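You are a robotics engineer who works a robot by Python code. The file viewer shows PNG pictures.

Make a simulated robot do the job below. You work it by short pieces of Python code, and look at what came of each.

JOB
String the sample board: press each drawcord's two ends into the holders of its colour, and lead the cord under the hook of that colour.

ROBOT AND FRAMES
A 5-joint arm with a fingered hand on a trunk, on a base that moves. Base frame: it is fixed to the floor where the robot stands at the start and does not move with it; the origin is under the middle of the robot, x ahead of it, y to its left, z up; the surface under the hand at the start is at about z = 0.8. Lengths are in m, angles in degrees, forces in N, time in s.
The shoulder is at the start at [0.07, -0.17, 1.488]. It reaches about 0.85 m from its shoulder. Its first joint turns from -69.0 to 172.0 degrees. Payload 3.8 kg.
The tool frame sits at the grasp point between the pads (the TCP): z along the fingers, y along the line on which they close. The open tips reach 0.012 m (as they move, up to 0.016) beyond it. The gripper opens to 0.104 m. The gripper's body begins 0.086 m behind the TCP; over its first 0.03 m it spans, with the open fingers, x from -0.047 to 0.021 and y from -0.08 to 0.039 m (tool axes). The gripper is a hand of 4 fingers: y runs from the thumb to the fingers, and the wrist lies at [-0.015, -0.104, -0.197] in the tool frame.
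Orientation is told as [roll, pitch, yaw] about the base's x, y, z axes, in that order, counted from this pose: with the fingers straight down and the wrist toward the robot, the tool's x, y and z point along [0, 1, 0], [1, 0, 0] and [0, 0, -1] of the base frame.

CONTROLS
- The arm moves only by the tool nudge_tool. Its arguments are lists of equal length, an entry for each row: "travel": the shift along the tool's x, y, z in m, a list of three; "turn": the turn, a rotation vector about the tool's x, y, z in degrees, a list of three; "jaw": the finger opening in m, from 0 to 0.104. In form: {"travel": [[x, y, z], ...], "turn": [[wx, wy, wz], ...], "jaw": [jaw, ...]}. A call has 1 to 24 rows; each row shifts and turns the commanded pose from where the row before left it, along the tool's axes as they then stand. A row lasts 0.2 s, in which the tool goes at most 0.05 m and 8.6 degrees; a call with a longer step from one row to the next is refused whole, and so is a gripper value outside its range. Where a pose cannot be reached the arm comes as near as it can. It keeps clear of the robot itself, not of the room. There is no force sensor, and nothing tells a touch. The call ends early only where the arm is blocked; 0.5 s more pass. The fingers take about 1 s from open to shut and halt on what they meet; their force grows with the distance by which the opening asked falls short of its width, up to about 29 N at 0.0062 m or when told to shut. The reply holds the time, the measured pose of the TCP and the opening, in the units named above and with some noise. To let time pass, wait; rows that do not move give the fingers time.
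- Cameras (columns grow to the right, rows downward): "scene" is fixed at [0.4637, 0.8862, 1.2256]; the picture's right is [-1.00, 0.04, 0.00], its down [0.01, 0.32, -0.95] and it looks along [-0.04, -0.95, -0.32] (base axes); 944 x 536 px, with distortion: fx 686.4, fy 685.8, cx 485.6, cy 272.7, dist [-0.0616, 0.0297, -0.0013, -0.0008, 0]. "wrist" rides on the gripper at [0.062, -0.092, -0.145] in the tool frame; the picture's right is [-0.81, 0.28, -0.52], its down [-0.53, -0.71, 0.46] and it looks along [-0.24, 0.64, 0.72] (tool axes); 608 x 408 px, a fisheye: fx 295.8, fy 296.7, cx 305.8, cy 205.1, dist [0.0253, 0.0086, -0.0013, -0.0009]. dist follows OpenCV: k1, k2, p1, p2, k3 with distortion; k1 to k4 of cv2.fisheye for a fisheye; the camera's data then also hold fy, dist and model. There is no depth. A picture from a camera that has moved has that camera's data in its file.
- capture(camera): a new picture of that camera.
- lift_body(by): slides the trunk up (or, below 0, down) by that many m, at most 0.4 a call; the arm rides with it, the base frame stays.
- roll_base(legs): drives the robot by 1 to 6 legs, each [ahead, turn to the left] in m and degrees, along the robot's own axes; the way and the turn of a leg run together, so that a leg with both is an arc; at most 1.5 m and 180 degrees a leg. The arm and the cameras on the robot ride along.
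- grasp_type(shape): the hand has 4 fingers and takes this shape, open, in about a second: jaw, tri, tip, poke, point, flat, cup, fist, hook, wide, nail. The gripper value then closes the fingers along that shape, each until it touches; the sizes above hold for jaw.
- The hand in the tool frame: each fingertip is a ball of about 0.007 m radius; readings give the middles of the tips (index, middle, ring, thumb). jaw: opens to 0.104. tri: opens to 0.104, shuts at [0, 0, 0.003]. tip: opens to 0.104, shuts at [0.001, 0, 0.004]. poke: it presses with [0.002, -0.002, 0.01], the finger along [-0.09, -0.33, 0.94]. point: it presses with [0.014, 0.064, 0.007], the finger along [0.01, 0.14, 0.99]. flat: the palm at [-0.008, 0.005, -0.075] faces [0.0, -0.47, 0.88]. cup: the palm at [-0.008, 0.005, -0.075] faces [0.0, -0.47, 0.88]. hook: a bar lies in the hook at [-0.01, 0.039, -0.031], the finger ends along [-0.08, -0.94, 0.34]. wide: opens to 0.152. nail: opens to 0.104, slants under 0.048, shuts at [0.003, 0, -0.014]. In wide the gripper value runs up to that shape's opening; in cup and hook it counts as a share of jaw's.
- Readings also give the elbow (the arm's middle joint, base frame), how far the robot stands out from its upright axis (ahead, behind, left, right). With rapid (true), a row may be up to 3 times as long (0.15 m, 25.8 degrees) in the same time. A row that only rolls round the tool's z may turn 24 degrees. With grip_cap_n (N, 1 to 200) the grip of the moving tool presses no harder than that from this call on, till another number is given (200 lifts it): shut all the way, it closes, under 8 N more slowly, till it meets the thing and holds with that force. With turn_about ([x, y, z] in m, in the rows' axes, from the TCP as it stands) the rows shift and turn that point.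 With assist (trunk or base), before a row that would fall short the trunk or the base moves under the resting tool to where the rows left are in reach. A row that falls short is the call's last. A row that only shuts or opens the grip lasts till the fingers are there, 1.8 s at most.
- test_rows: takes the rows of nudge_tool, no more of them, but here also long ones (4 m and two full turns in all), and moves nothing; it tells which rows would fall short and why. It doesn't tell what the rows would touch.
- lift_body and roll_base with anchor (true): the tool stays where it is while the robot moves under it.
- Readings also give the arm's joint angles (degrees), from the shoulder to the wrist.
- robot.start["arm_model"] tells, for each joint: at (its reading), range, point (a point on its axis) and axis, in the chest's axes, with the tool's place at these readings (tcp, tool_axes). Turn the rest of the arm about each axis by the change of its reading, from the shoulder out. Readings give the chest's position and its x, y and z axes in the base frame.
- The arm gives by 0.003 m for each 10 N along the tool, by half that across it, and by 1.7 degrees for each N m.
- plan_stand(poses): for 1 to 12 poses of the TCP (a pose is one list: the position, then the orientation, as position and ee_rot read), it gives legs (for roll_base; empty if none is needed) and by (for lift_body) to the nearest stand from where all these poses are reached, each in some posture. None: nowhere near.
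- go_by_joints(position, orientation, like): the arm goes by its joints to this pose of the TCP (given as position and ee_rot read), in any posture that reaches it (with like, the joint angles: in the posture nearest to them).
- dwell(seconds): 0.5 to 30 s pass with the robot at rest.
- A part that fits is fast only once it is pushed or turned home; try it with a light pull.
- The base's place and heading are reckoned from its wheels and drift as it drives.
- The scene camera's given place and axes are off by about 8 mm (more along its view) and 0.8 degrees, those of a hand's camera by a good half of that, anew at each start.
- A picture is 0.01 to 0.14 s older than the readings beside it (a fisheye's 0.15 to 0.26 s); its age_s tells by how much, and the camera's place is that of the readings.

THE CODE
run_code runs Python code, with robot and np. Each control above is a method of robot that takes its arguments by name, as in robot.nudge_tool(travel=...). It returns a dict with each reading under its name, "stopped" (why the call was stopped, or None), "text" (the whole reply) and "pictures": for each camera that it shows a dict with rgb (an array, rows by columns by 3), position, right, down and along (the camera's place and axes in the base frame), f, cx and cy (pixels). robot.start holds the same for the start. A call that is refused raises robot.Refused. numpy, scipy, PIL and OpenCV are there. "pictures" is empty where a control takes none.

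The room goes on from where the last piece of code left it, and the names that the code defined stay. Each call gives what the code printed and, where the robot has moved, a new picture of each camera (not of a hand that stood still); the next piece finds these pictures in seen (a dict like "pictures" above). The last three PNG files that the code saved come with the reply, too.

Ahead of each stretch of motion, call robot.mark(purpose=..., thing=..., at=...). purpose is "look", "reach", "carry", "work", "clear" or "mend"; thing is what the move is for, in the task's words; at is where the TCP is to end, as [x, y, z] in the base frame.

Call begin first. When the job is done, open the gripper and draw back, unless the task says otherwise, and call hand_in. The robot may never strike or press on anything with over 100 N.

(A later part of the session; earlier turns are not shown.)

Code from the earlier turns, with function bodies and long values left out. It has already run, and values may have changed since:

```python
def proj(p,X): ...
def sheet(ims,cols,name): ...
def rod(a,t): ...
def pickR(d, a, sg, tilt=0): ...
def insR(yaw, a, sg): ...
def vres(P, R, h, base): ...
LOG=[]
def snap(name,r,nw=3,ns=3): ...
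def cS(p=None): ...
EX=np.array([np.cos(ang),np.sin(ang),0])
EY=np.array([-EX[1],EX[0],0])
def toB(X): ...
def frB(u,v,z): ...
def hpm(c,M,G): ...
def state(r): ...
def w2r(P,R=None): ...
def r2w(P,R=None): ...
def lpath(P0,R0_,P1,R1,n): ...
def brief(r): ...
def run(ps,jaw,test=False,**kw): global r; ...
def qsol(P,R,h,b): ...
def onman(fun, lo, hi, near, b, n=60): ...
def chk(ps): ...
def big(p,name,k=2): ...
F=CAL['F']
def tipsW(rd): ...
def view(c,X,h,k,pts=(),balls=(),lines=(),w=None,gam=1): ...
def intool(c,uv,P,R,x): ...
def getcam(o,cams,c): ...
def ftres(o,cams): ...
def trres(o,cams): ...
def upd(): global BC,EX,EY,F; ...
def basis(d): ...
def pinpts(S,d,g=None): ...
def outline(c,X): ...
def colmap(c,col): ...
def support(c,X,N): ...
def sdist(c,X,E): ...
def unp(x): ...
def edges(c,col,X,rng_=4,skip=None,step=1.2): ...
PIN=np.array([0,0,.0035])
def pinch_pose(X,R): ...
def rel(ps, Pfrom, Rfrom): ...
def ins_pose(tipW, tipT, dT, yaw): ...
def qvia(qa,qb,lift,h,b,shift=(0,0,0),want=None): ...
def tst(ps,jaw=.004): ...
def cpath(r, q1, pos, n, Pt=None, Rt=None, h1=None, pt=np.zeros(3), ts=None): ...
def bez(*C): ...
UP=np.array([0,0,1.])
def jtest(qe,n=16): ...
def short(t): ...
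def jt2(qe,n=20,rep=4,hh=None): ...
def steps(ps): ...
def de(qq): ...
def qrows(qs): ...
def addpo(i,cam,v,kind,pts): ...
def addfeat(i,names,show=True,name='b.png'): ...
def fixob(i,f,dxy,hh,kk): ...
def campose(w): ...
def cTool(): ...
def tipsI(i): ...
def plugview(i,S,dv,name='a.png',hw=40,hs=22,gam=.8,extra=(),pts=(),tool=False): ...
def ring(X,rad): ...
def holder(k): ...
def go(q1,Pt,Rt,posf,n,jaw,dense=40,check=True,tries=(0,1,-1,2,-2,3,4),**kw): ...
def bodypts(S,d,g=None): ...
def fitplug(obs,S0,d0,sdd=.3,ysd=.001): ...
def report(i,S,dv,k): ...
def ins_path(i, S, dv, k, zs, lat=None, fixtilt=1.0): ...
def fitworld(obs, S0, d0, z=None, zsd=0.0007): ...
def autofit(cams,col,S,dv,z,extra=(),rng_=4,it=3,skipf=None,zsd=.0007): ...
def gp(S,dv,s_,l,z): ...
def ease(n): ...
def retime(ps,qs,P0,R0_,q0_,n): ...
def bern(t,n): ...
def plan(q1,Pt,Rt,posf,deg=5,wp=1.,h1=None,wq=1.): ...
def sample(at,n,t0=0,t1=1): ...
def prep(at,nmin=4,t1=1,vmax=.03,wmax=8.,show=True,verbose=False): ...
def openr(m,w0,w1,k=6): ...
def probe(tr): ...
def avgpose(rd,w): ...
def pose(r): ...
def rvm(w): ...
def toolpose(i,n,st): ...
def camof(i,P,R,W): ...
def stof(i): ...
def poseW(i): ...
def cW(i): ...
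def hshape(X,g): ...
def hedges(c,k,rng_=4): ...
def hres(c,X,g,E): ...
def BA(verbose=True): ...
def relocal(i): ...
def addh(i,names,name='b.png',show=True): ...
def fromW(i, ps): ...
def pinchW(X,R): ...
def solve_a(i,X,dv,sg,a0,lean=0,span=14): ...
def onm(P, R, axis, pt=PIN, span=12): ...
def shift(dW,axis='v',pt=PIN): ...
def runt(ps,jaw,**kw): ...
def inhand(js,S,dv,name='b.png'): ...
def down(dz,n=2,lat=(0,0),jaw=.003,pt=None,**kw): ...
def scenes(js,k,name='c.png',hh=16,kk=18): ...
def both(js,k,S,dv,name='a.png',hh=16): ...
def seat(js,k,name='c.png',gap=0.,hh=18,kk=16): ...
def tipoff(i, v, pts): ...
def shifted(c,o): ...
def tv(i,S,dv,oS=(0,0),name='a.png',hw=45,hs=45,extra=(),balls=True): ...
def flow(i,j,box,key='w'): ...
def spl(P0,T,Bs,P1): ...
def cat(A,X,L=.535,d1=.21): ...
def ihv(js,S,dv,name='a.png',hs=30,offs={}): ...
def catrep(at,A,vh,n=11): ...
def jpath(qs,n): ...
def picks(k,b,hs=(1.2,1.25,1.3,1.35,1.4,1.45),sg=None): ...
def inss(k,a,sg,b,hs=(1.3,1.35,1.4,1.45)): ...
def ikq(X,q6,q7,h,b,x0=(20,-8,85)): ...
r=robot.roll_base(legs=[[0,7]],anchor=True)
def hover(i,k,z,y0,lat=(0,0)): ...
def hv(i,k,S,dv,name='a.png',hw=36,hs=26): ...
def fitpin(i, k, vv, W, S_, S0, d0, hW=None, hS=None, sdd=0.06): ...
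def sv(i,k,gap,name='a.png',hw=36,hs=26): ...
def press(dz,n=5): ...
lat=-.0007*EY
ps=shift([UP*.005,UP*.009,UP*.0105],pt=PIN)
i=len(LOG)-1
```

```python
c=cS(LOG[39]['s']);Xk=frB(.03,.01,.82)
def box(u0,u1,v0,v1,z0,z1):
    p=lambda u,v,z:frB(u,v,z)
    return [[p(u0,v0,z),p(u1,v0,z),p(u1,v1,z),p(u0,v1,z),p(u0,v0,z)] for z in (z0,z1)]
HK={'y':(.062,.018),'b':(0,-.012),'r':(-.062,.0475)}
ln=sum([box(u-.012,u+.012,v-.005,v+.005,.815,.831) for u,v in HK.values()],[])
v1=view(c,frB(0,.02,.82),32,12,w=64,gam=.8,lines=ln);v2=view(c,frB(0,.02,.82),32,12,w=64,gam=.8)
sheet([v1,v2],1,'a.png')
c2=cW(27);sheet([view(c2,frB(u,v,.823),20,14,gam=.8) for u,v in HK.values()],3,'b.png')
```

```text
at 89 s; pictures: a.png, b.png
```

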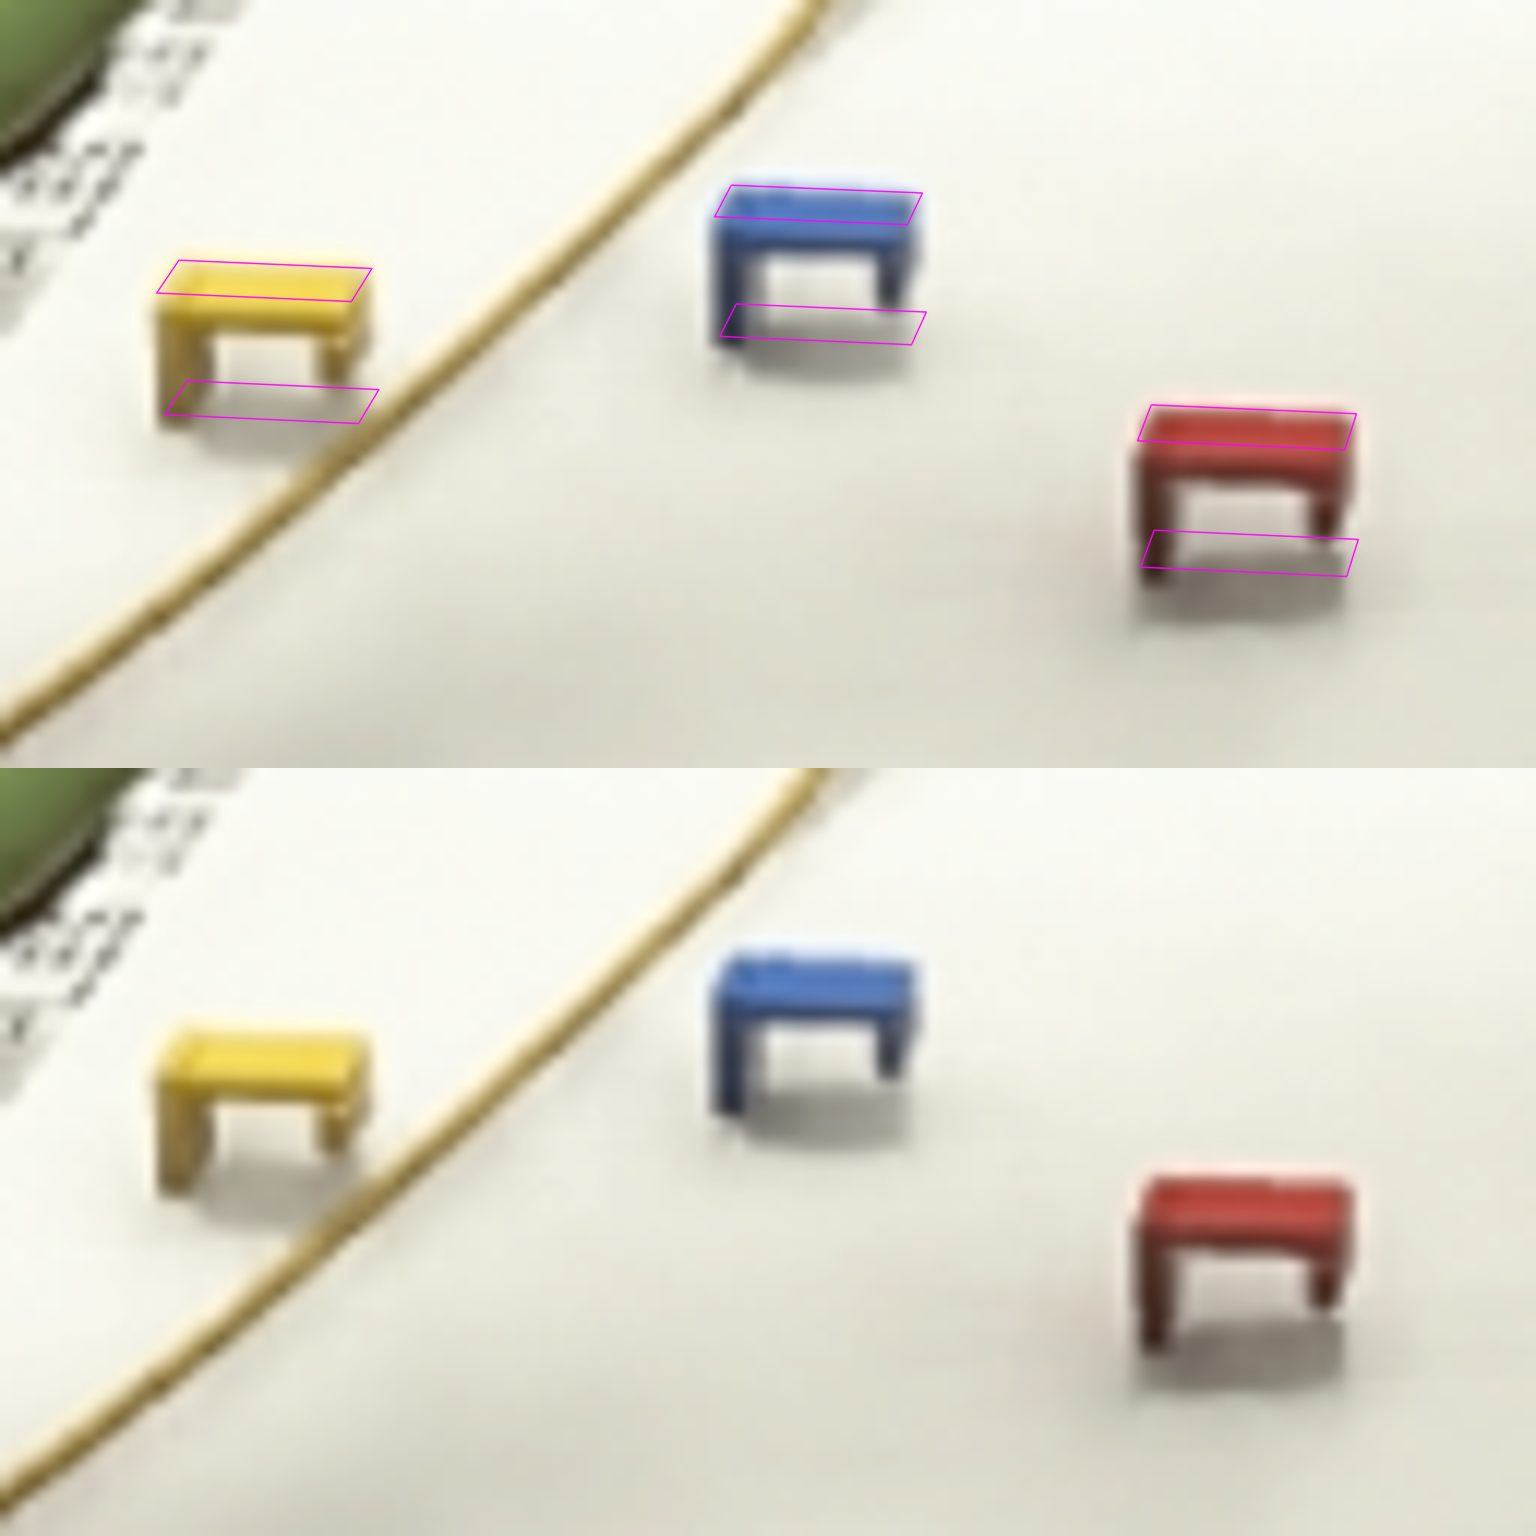

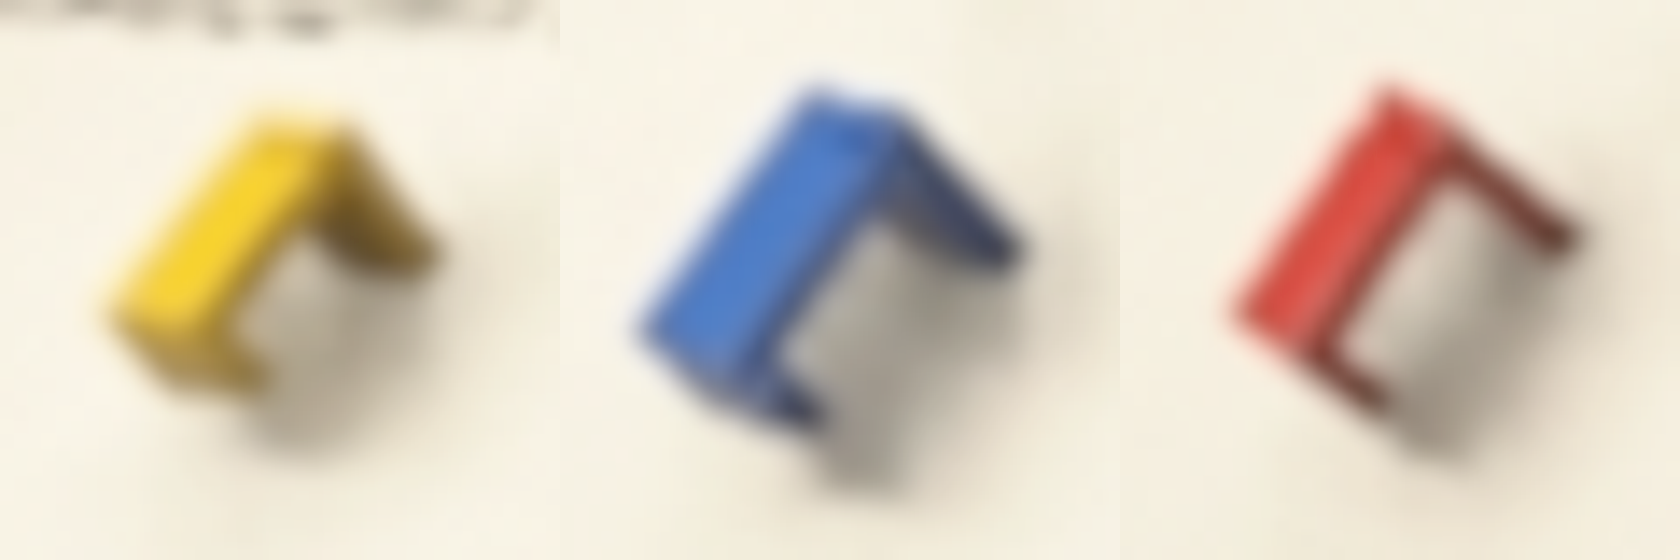

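```python
def pushR(psi,tau,sg=1):
    # y along sg*v (turned by psi), fingers tilted by tau from the vertical toward +u
    Z=rod(UP,np.radians(psi));y=Z@EY*sg;z=Z@EX*np.sin(np.radians(tau))-UP*np.cos(np.radians(tau));return np.array([np.cross(y,z),y,z]).T
q,h,b=state(r)
for k,(u,v_) in HK.items():
  X=frB(u-.02,v_,.825)
  for sg in (1,-1):
    for psi in (-30,-15,0,15,30):
        T=np.arange(-40,70,1.);Rs=np.array([w2r(X,pushR(psi,t,sg))[1] for t in T]);e,q1,q2,q4,q6,ez=vres(w2r(X),Rs,np.full(len(T),h),b)
        print(k,sg,psi,['tau%d[%.0f %.0f %.0f %.0f]'%(T[n],q1[n],q2[n],q4[n],q6[n]) for n in range(len(T)-1) if e[n]*e[n+1]<=0],'e',np.round(e[[30,40,55,70,85]],0))
```

```text
y 1 -30 ['tau31[-9 20 110 -57]'] e [ 48.  38.  20.   2. -14.]
y 1 -15 ['tau44[-14 21 110 -42]'] e [59. 49. 32. 15. -0.]
y 1 0 ['tau63[-20 21 104 -15]'] e [68. 60. 44. 28. 13.]
y 1 15 [] e [70. 68. 56. 41. 26.]
y 1 30 [] e [nan 69. 67. 54. 39.]
y -1 -30 [] e [nan nan nan nan nan]
y -1 -15 [] e [nan nan nan nan nan]
y -1 0 [] e [ nan  nan  nan  nan -61.]
y -1 15 [] e [ nan  nan  nan -46. -55.]
y -1 30 [] e [ nan  nan -34. -39. -43.]
b 1 -30 ['tau28[-20 22 120 -57]'] e [ 42.  33.  17.  -1. -17.]
b 1 -15 ['tau40[-25 23 119 -43]'] e [54. 44. 27. 11. -4.]
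b 1 0 ['tau55[-31 24 114 -20]'] e [67. 56. 38. 22.  7.]
b 1 15 [] e [75. 67. 50. 32. 18.]
b 1 30 [] e [nan 74. 63. 45. 29.]
b -1 -30 [] e [nan nan nan nan nan]
b -1 -15 [] e [nan nan nan nan nan]
b -1 0 [] e [ nan  nan  nan  nan -65.]
b -1 15 [] e [ nan  nan  nan -50. -57.]
b -1 30 [] e [ nan  nan -37. -42. -45.]
r 1 -30 ['tau19[-18 7 124 -65]'] e [ 36.  25.   6. -11. -22.]
r 1 -15 ['tau33[-23 5 124 -53]'] e [48. 37. 19.  3. -8.]
r 1 0 ['tau60[-32 2 116 -18]'] e [59. 48. 32. 17.  6.]
r 1 15 [] e [65. 58. 45. 31. 19.]
r 1 30 [] e [nan 63. 56. 44. 32.]
r -1 -30 [] e [nan nan nan nan nan]
r -1 -15 [] e [nan nan nan nan nan]
r -1 0 [] e [nan nan nan nan nan]
r -1 15 [] e [nan nan nan nan nan]
r -1 30 [] e [ nan  nan -55. -56.  nan]
at 89 s; pictures: none, as the robot has not moved
```

```python
IDX=np.array([0,.021,.0045])
def pokeR(psi,lean=5,tau=0):
    R=pushR(psi,tau);return rod(R[:,0],np.radians(lean))@R
print(pokeR(-75)@IDX,pokeR(-75)@(IDX*[1,-1,1]))
def pokepose(X,psi,lean=5,tau=0): R=pokeR(psi,lean,tau);return w2r(X-R@IDX,R)
X0=frB(.040,.041,.838)
psi,Pt,Rt,qt=onman(lambda p:(*pokepose(X0,p),h),-120,-30,-75,b);print(psi,qt.round())
P0,R0r=pose(r);dB=lambda u,v,z:w2r(u*EX+v*EY+z*UP)-w2r([0,0,0])
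posf=bez(P0,P0+dB(-.035,.012,.035),P0+dB(-.05,-.02,.09),Pt+dB(-.01,.02,.07),Pt)
at=plan(qt,Pt,Rt,posf,deg=6)
ps=prep(at,verbose=True,vmax=.04)
```

```text
[ 0.0204  0.002  -0.0063] [-0.0212 -0.0021 -0.0027]
-80.02349936303158 [  0.  18. 111. -85.  35.]
rows 16 (np.float64(0.0189), np.float64(7.93)) q range [ -0.  -1.  95. -85. -68.] [  2.  18. 120. -32.  35.]
max u [ 0.061  0.071  0.061  0.059  0.064  0.068  0.036 -0.069 -0.063  0.062] 
min z [0.887 0.86  0.838 0.843 0.861 0.911 0.934 0.873 0.965 0.863]
[[0.057 0.187 0.846]
 [0.045 0.187 0.861]
 [0.03  0.177 0.883]
 [0.02  0.152 0.9  ]
 [0.015 0.117 0.904]
 [0.014 0.081 0.894]
 [0.016 0.052 0.871]
 [0.019 0.039 0.849]]
at 89 s; pictures: scene, wrist
```

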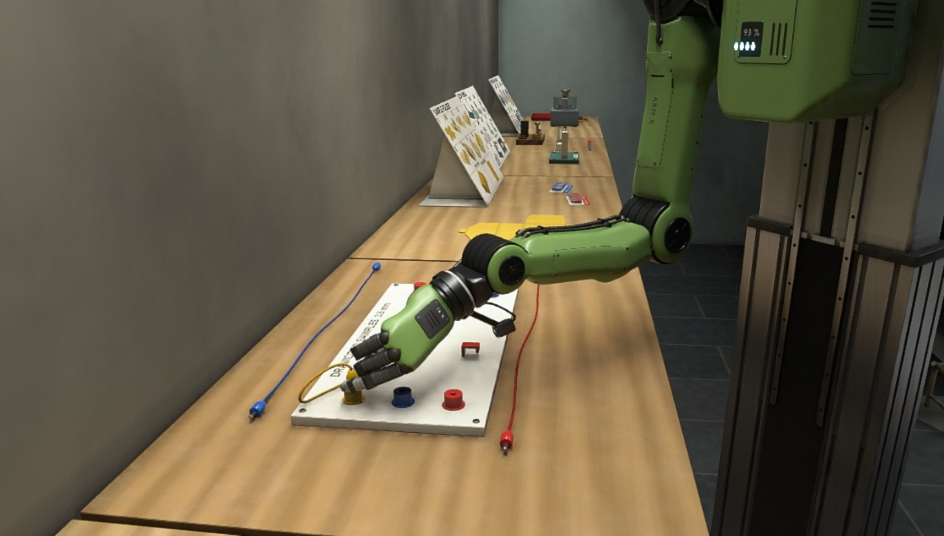

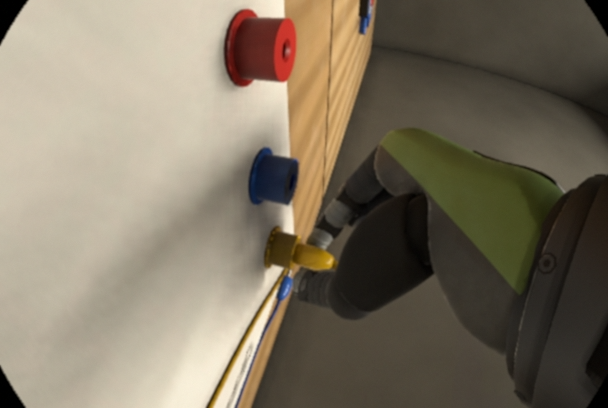

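```python
def clr(ps,ks,w=.021,n=6):
    for P,R in ps[:n]:
        o=[]
        for k in ks:
            for t in ([0,w,.004],[0,-w,.003],[0,w+.010,-.012],[0,-w-.008,-.012]):
                X=r2w(P+R@np.array(t));H=F['h'+k];z=np.clip(X[2],.83,.849);o.append(round(float(np.linalg.norm(X-np.r_[H[:2],z])-.0137)*1e3,1))
        print(o)
clr([pose(r)]+ps,['yL'])
```

```text
[3.2, 11.5, 15.6, 21.5]
[3.8, 10.9, 17.4, 22.1]
[5.5, 11.2, 21.8, 24.8]
[10.9, 16.3, 29.4, 32.2]
[19.8, 27.7, 38.6, 44.4]
[29.6, 41.9, 47.5, 58.7]
at 89 s; pictures: none, as the robot has not moved
```

```python
robot.mark(purpose='reach',thing='yellow drawcord beside the yellow hook',at=[float(x) for x in Pt-UP*.013])
run(ps,.028)
snap('over yhook',r);i=len(LOG)-1
def hookview(i,k,name='a.png',hw=70,hs=45):
    u,v_=HK[k];ln=box(u-.012,u+.012,v_-.005,v_+.005,.815,.831);X=frB(u-.012,v_+.012,.822);T=tipsI(i)[[0,3]]
    o=[view(c,X,h_,450//h_,gam=.8,lines=ln,balls=[(t,.007) for t in T]) for c,h_ in ((cW(i),hw),(cS(LOG[i]['s']),hs))];sheet(o,2,name);print('tips',toB(T).round(4));return o
vv=hookview(i,'y');seat([28,i],'yR','b.png');seat([i],'yL','c.png',hh=26,kk=12)
```

```text
t 92.3 stopped None P [ 0.5369 -0.0061  0.8454] B [0.0192 0.037  0.8454] e [-0.1, 5.1, 0.3] w 0.0295 q [  0.5  17.5 111.5 -85.   34.6] h 1.2994
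["joints allow a turn about the tool's z of: [0.0, 0.0]"]
  err mm [-0.6 -0.4  1.1] deg [-0.07  0.14  0.03]
tips [[ 0.0405  0.0406  0.8393]
 [-0.0032  0.0323  0.844 ]]
at 92 s; pictures: scene, wrist, a.png, b.png, c.png
```

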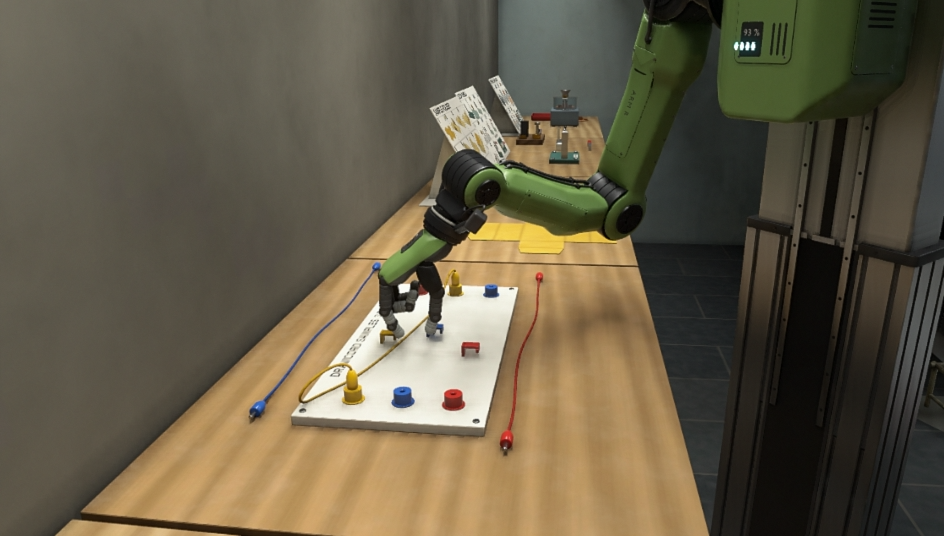

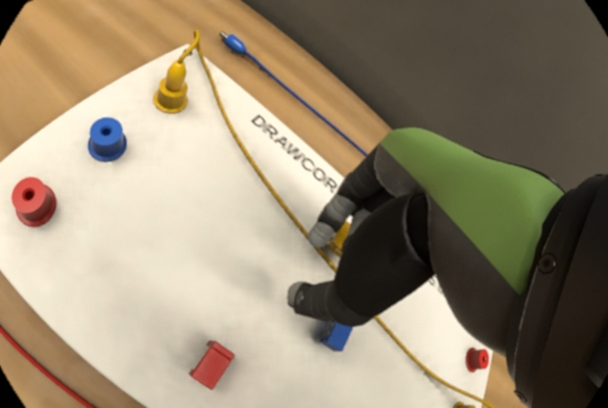

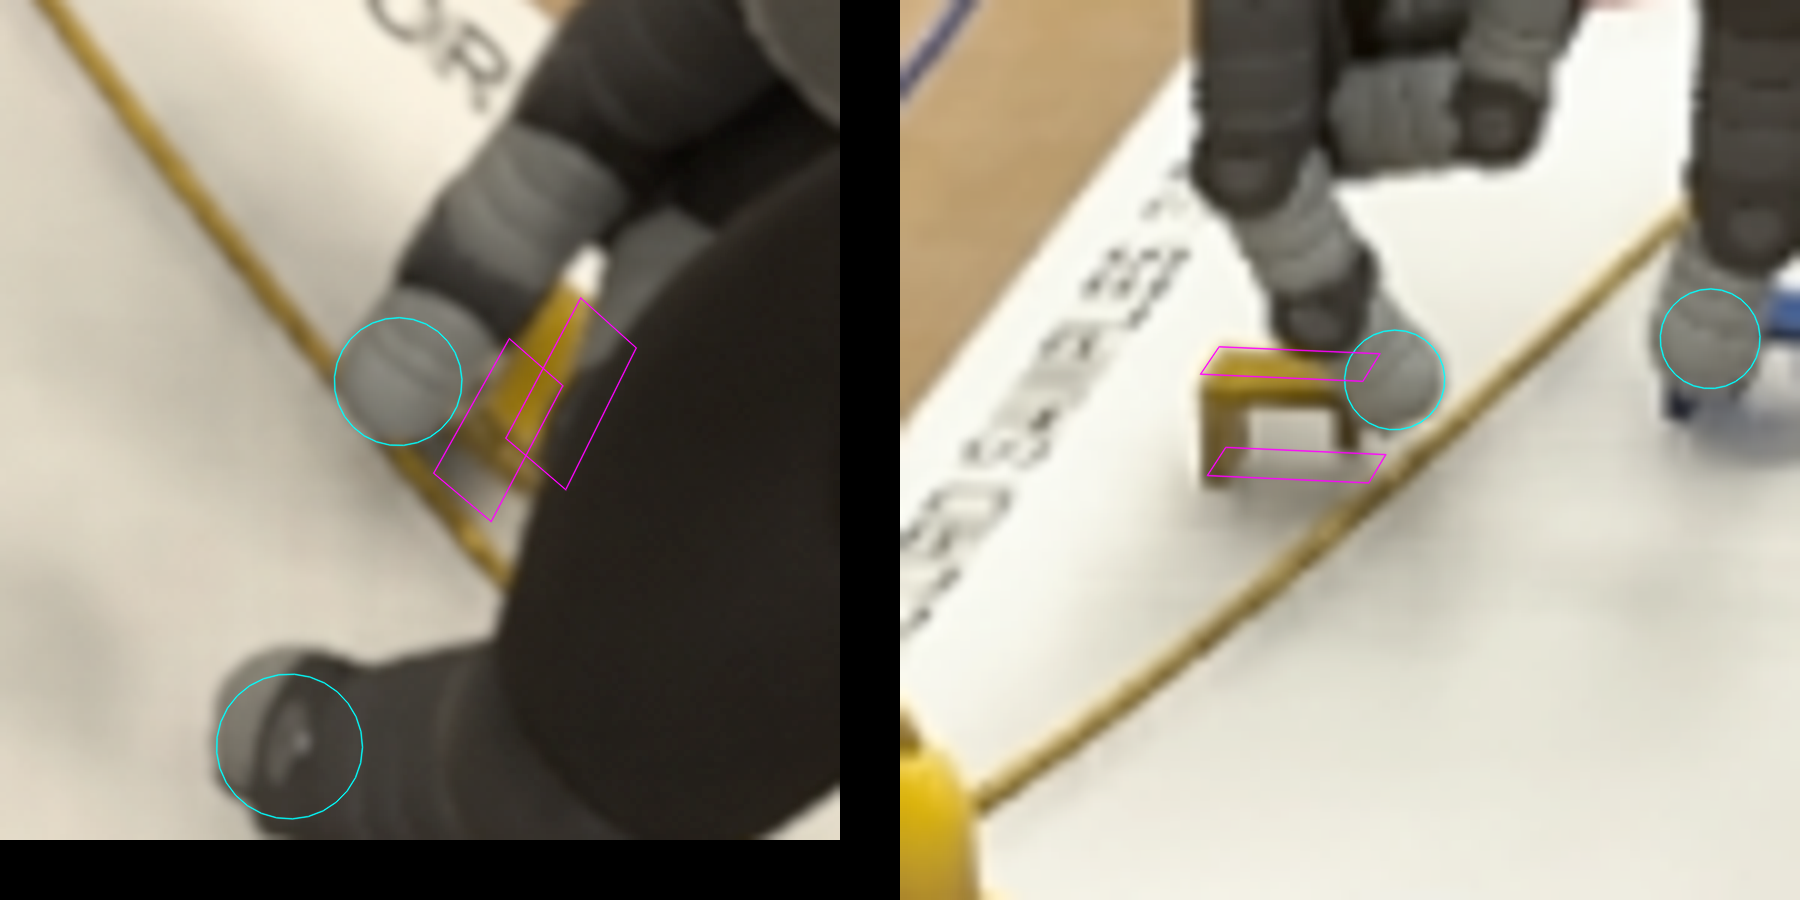

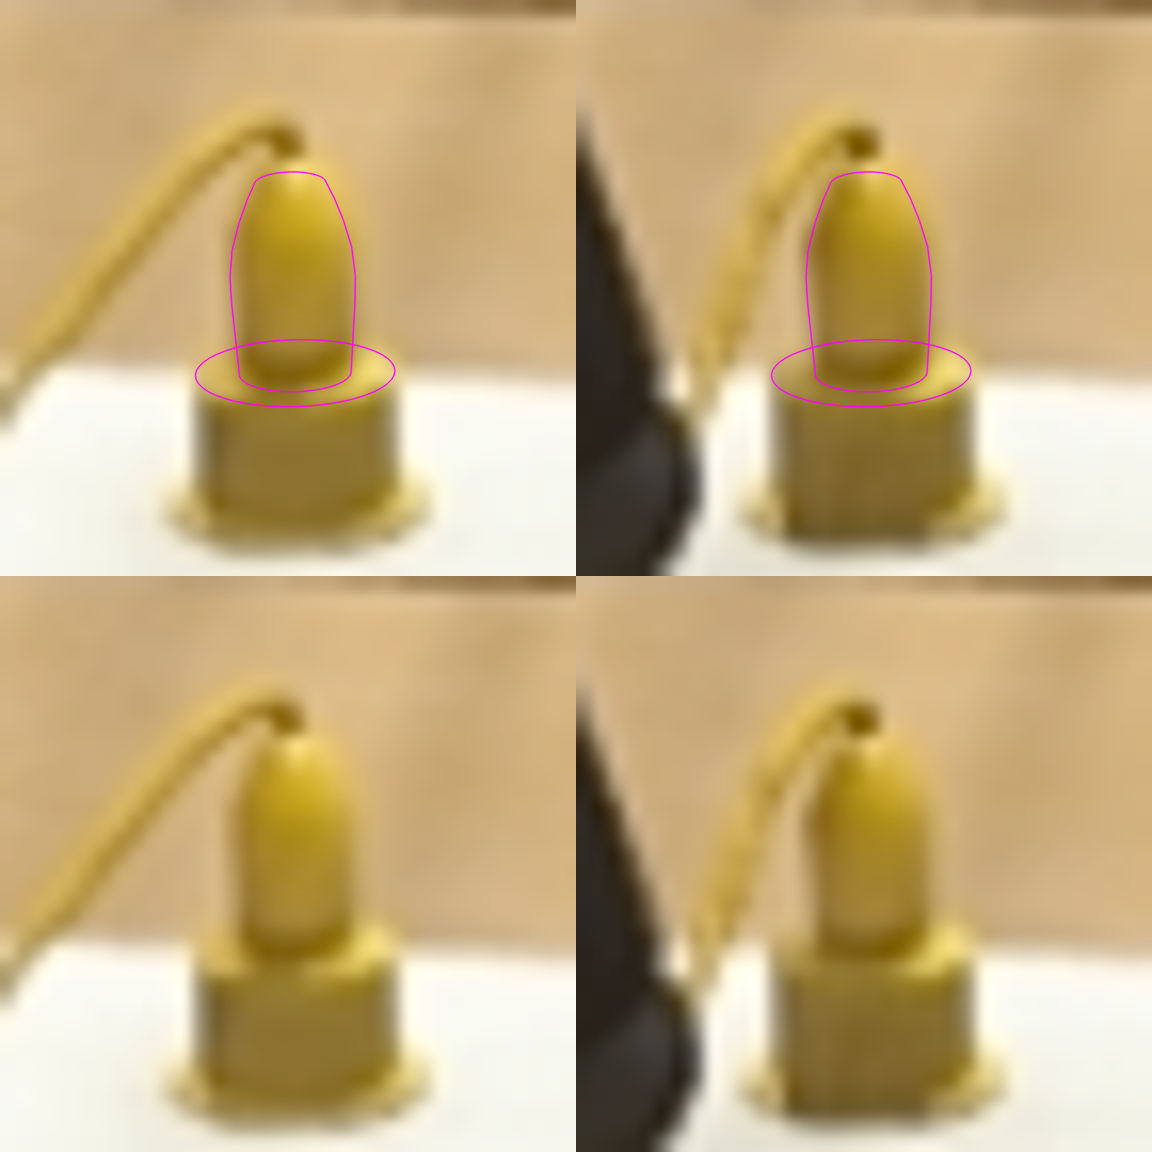

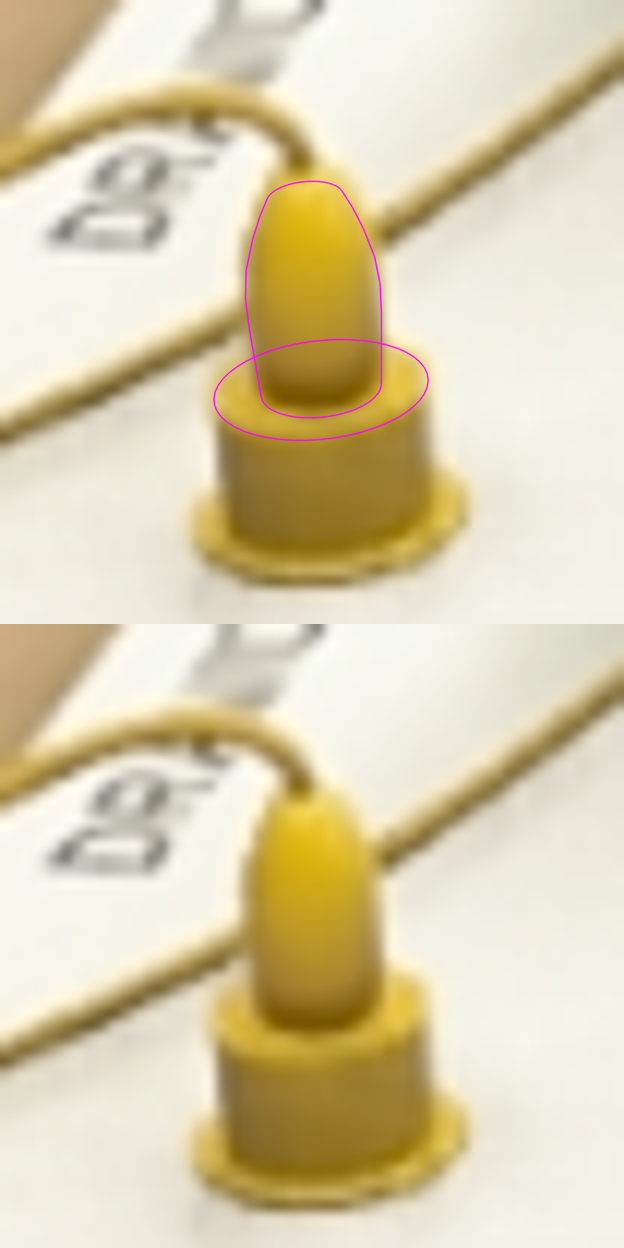

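```python
addh(i,['hbL','hrL'],show=False)
T=toB(tipsI(i)[0]);print(T)
def sweep(i,Bs,jaw=.028):
    T=tipsI(i)[0];ps=shift([frB(*x)-T for x in Bs],pt=np.array(r['fingertips'][0]));return runt(ps,jaw)
robot.mark(purpose='work',thing='lead the yellow drawcord under the yellow hook',at=[float(x) for x in w2r(frB(.046,.041,.829))])
sweep(i,[(.041,.043,.829),(.043,.044,.8228),(.051,.044,.8225),(.060,.044,.8225),(.067,.044,.8225)])
snap('pushed y',r);i=len(LOG)-1
vv=hookview(i,'y')
```

```text
51 n [-0.8  0.4 -0.6 -0.2  0.3 -0.1] {'hbL': 60, 'hrL': 70}
[0.0396 0.0408 0.8387]
turns [ 0.9  1.2  0.3 -0.8 -1.6]
t 93.6 stopped None P [ 0.5659 -0.006   0.8284] B [0.0478 0.042  0.8284] e [-0.1, 5.3, -1.3] w 0.0293 q [  4.2  17.7 103.3 -81.   35. ] h 1.2994
["joints allow a turn about the tool's z of: [0.0, 0.0]"]
  err mm [ 1.5  1.  -0.8] deg [-0.04  0.16  0.01]
tips [[0.068  0.0448 0.8224]
 [0.0252 0.0379 0.8271]]
at 94 s; pictures: scene, wrist, a.png
```

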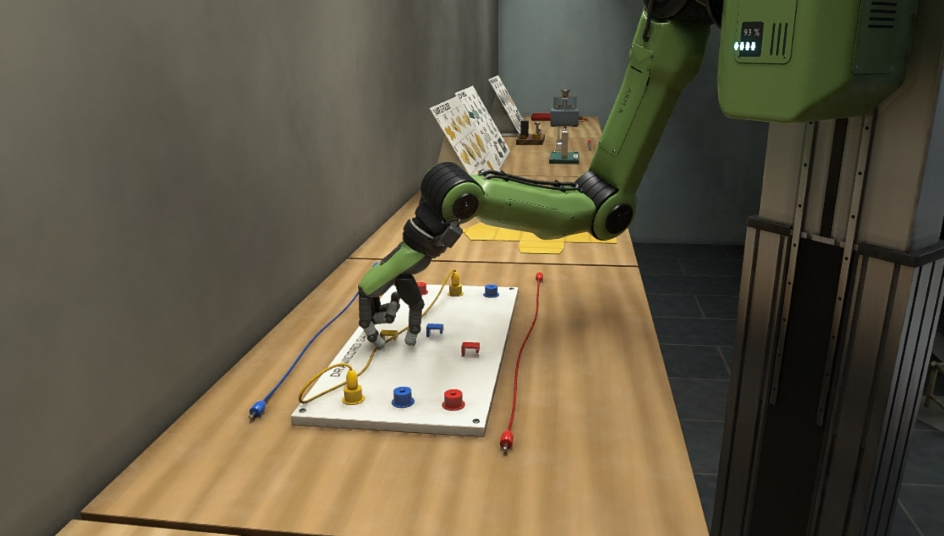

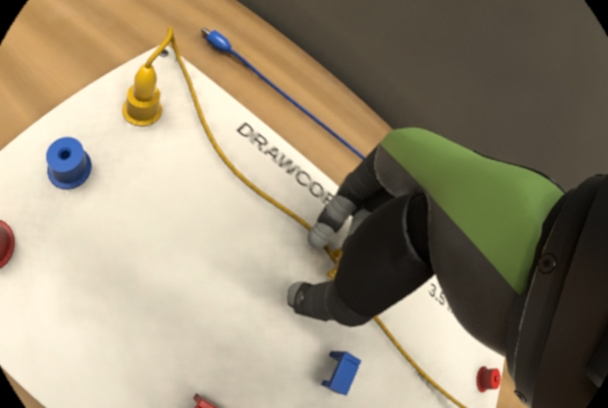

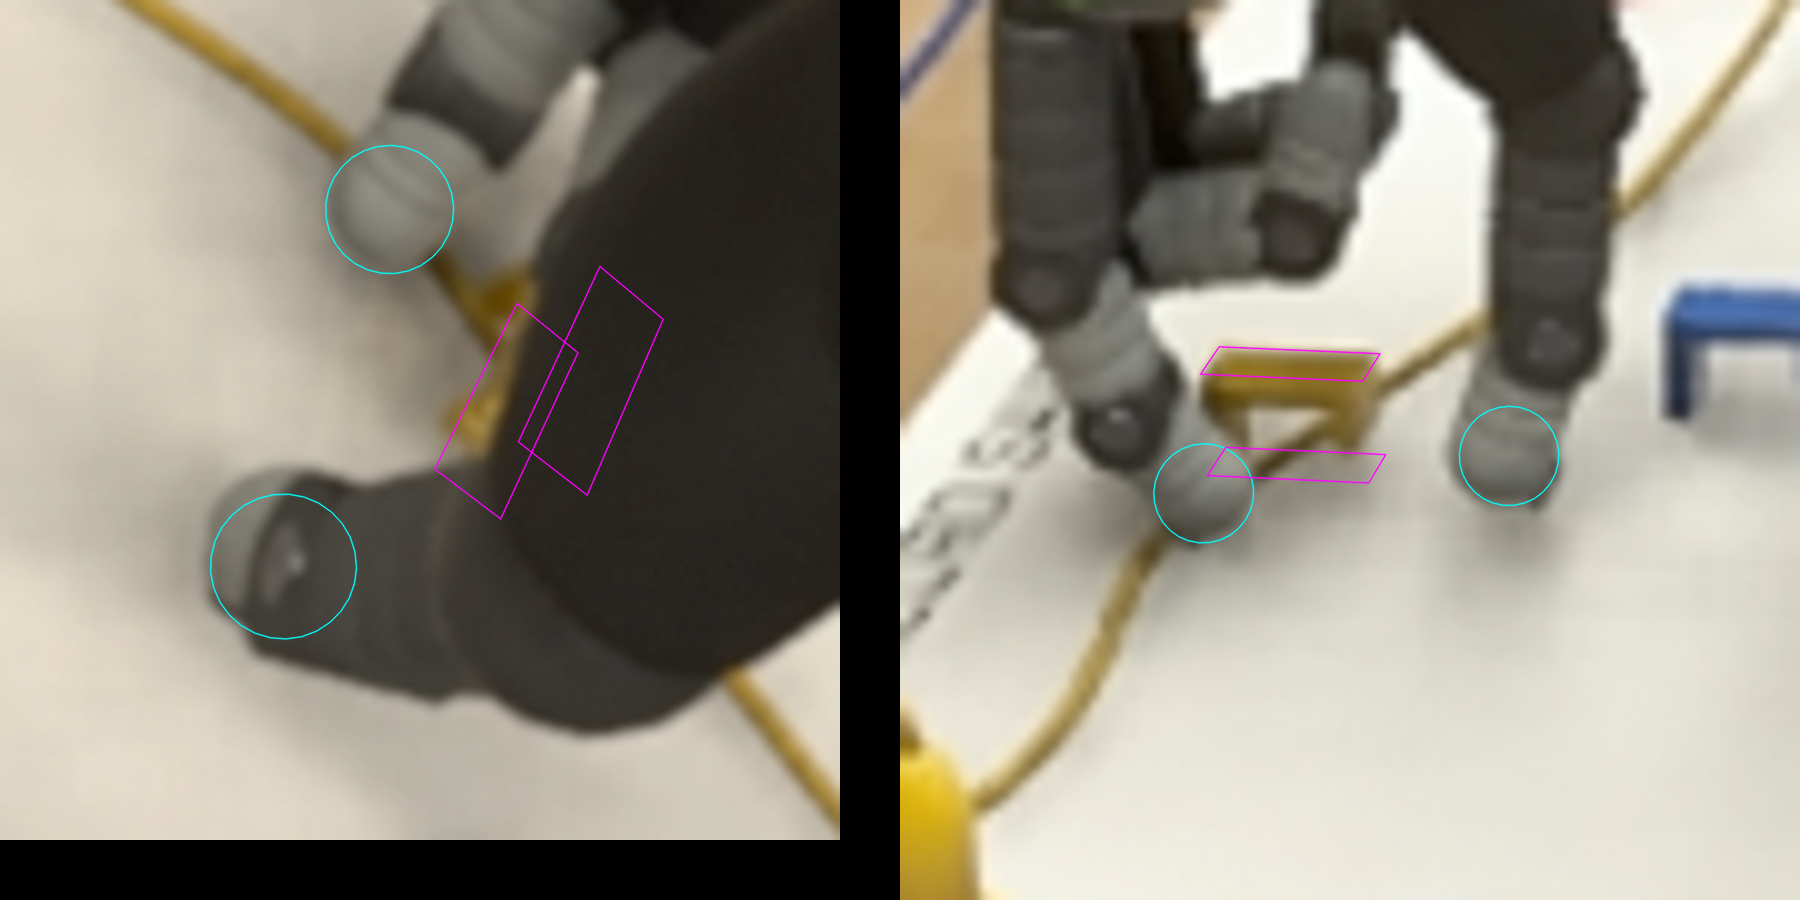

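```python
X=frB(.185,-.345,.809)
cams=[cW(j) for j in (3,4,21,27)]+[cS(LOG[i]['s'])]
for c in cams:print(proj(c,X).round())
S,dv=autofit([cams[2],cams[3],cams[4]],'b',X-EY*.011,-EY,.8085,zsd=.001)
SbR,dbR=S,dv
sheet([view(c,S,22,12,gam=.8,lines=[outline(c,bodypts(S,dv)),outline(c,pinpts(S,dv))]) for c in cams],3,'a.png')
```

```text
[282. 353.]
[373. 366.]
[533. 138.]
[530. 138.]
[376. 265.]
S [ 0.1906 -0.356   0.8044] mid z 0.8052 heading -86.9 pitch -4.4 cost 74.3
S [ 0.1875 -0.3558  0.8062] mid z 0.8065 heading -93.7 pitch -1.5 cost 19.0
S [ 0.186  -0.3558  0.807 ] mid z 0.807 heading -98.5 pitch 0.3 cost 17.2
at 94 s; pictures: a.png
```

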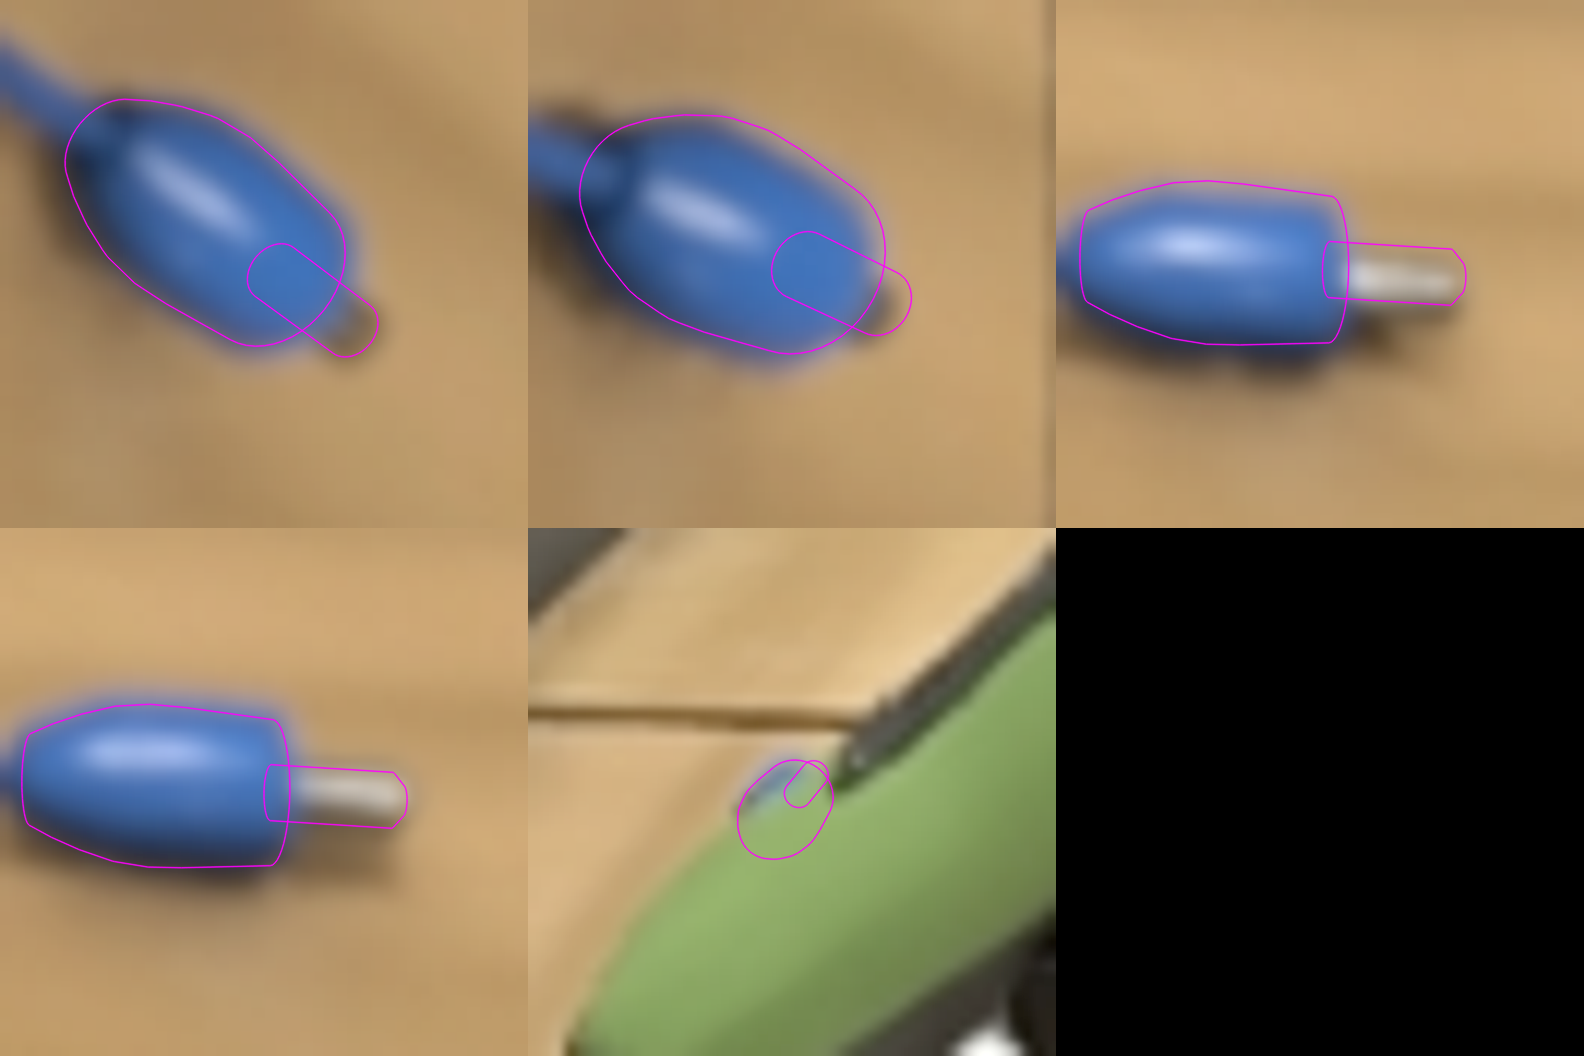

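```python
q,h,b=state(r);print(b)
dh=-EY;Xg=gp(SbR,dh,.0105,0,.8105)
for hh in (1.3,1.33,1.35,1.38,1.40):
    o=onman(lambda a:(*pinch_pose(Xg,pickR(dh,a,-1,0)),hh),40,75,56,b);print('pick',hh,round(o[0],1),o[3].round())
KN=np.array([[0,.024,.004],[.002,.036,-.012],[.005,.047,-.031],[-.011,.041,-.02],[.008,.042,-.06]])
for a_ in (52,57,62):
  for hh in (1.35,1.38,1.41,1.44):
    o=onman(lambda y:(*pinch_pose(F['hbR']+UP*.011,insR(y,a_,-1)),hh),50,130,85,b)
    if o:
        K=np.array([r2w(o[1]+o[2]@x) for x in KN]);H=F['hyR'];d=[np.linalg.norm(X-np.r_[H[:2],np.clip(X[2],.83,.856)])-.0067-.009 for X in K]
        print(a_,hh,round(o[0]),o[3].round(),np.round(np.array(d)*1e3))
```

```text
(0.0009, 0.0009, np.float64(30.75838210648778))
pick 1.3 53.0 [ -5.  51.  70. -58.  36.]
pick 1.33 56.3 [ -3.  48.  63. -51.  36.]
pick 1.35 58.5 [ -1.  46.  58. -47.  35.]
pick 1.38 61.5 [  2.  44.  49. -39.  34.]
pick 1.4 63.5 [  6.  42.  41. -32.  33.]
52 1.35 97 [-47.  53.  78.  37. 103.] [24.  9.  2.  4. 29.]
52 1.38 90 [-43.  46.  74.  34. 102.] [23.  9.  7. 10. 35.]
52 1.41 84 [-39.  40.  69.  33. 100.] [22. 11. 12. 14. 39.]
52 1.44 79 [-35.  35.  62.  34.  98.] [22. 13. 16. 18. 44.]
57 1.35 94 [-45.  50.  74.  42. 106.] [23.  9.  3.  6. 31.]
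57 1.38 88 [-41.  43.  70.  40. 104.] [23. 10.  9. 11. 37.]
57 1.41 82 [-37.  38.  64.  39. 102.] [22. 12. 14. 16. 42.]
57 1.44 77 [-32.  33.  56.  41. 100.] [22. 14. 18. 20. 46.]
62 1.35 92 [-42.  47.  69.  47. 108.] [23.  9.  6.  8. 34.]
62 1.38 86 [-38.  41.  65.  46. 106.] [22. 11. 12. 13. 39.]
62 1.41 81 [-34.  36.  58.  46. 104.] [22. 13. 17. 18. 44.]
62 1.44 76 [-28.  31.  49.  49. 102.] [22. 16. 21. 22. 49.]
at 94 s; pictures: none, as the robot has not moved
```

```python
robot.mark(purpose='clear',thing='yellow drawcord under its hook',at=[0.566,-0.006,0.869])
r=robot.lift_body(by=.04);brief(r)
snap('above y hook',r);i=len(LOG)-1
vv=hookview(i,'y',name='b.png')
q,h,b=state(r);P0,R0r=pose(r)
a,Pt,Rt,qt=onman(lambda a:(*pinch_pose(Xg+UP*.02,pickR(dh,a,-1,0)),h),40,75,56,b);print(a,qt.round())
at=plan(qt,Pt,Rt,bez(P0,P0+dB(.02,-.08,.05),Pt+dB(-.02,.06,.08),Pt))
ps=prep(at,verbose=True,vmax=.045)
```

```text
t 94.9 stopped None P [ 0.5663 -0.0069  0.8678] B [0.0484 0.0411 0.8678] e [-0.1, 5.3, -1.3] w 0.0293 q [  4.2  17.7 103.2 -80.8  35. ] h 1.3393
tips [[0.0686 0.044  0.8618]
 [0.0258 0.0371 0.8665]]
55.21972138971334 [ -4.  49.  66. -54.  36.]
rows 13 (np.float64(0.0423), np.float64(5.34)) q range [ -4.  19.  66. -89.  33.] [  4.  49. 106. -54.  36.]
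max u [0.222 0.237 0.221 0.151 0.227 0.222 0.186 0.094 0.082 0.221] 
min z [0.9   0.856 0.831 0.831 0.856 0.914 0.934 0.917 1.004 0.871]
[[ 0.051  0.031  0.873]
 [ 0.067 -0.021  0.891]
 [ 0.094 -0.097  0.9  ]
 [ 0.123 -0.174  0.898]
 [ 0.153 -0.252  0.885]
 [ 0.177 -0.319  0.856]
 [ 0.186 -0.343  0.833]]
at 95 s; pictures: scene, wrist, b.png
```

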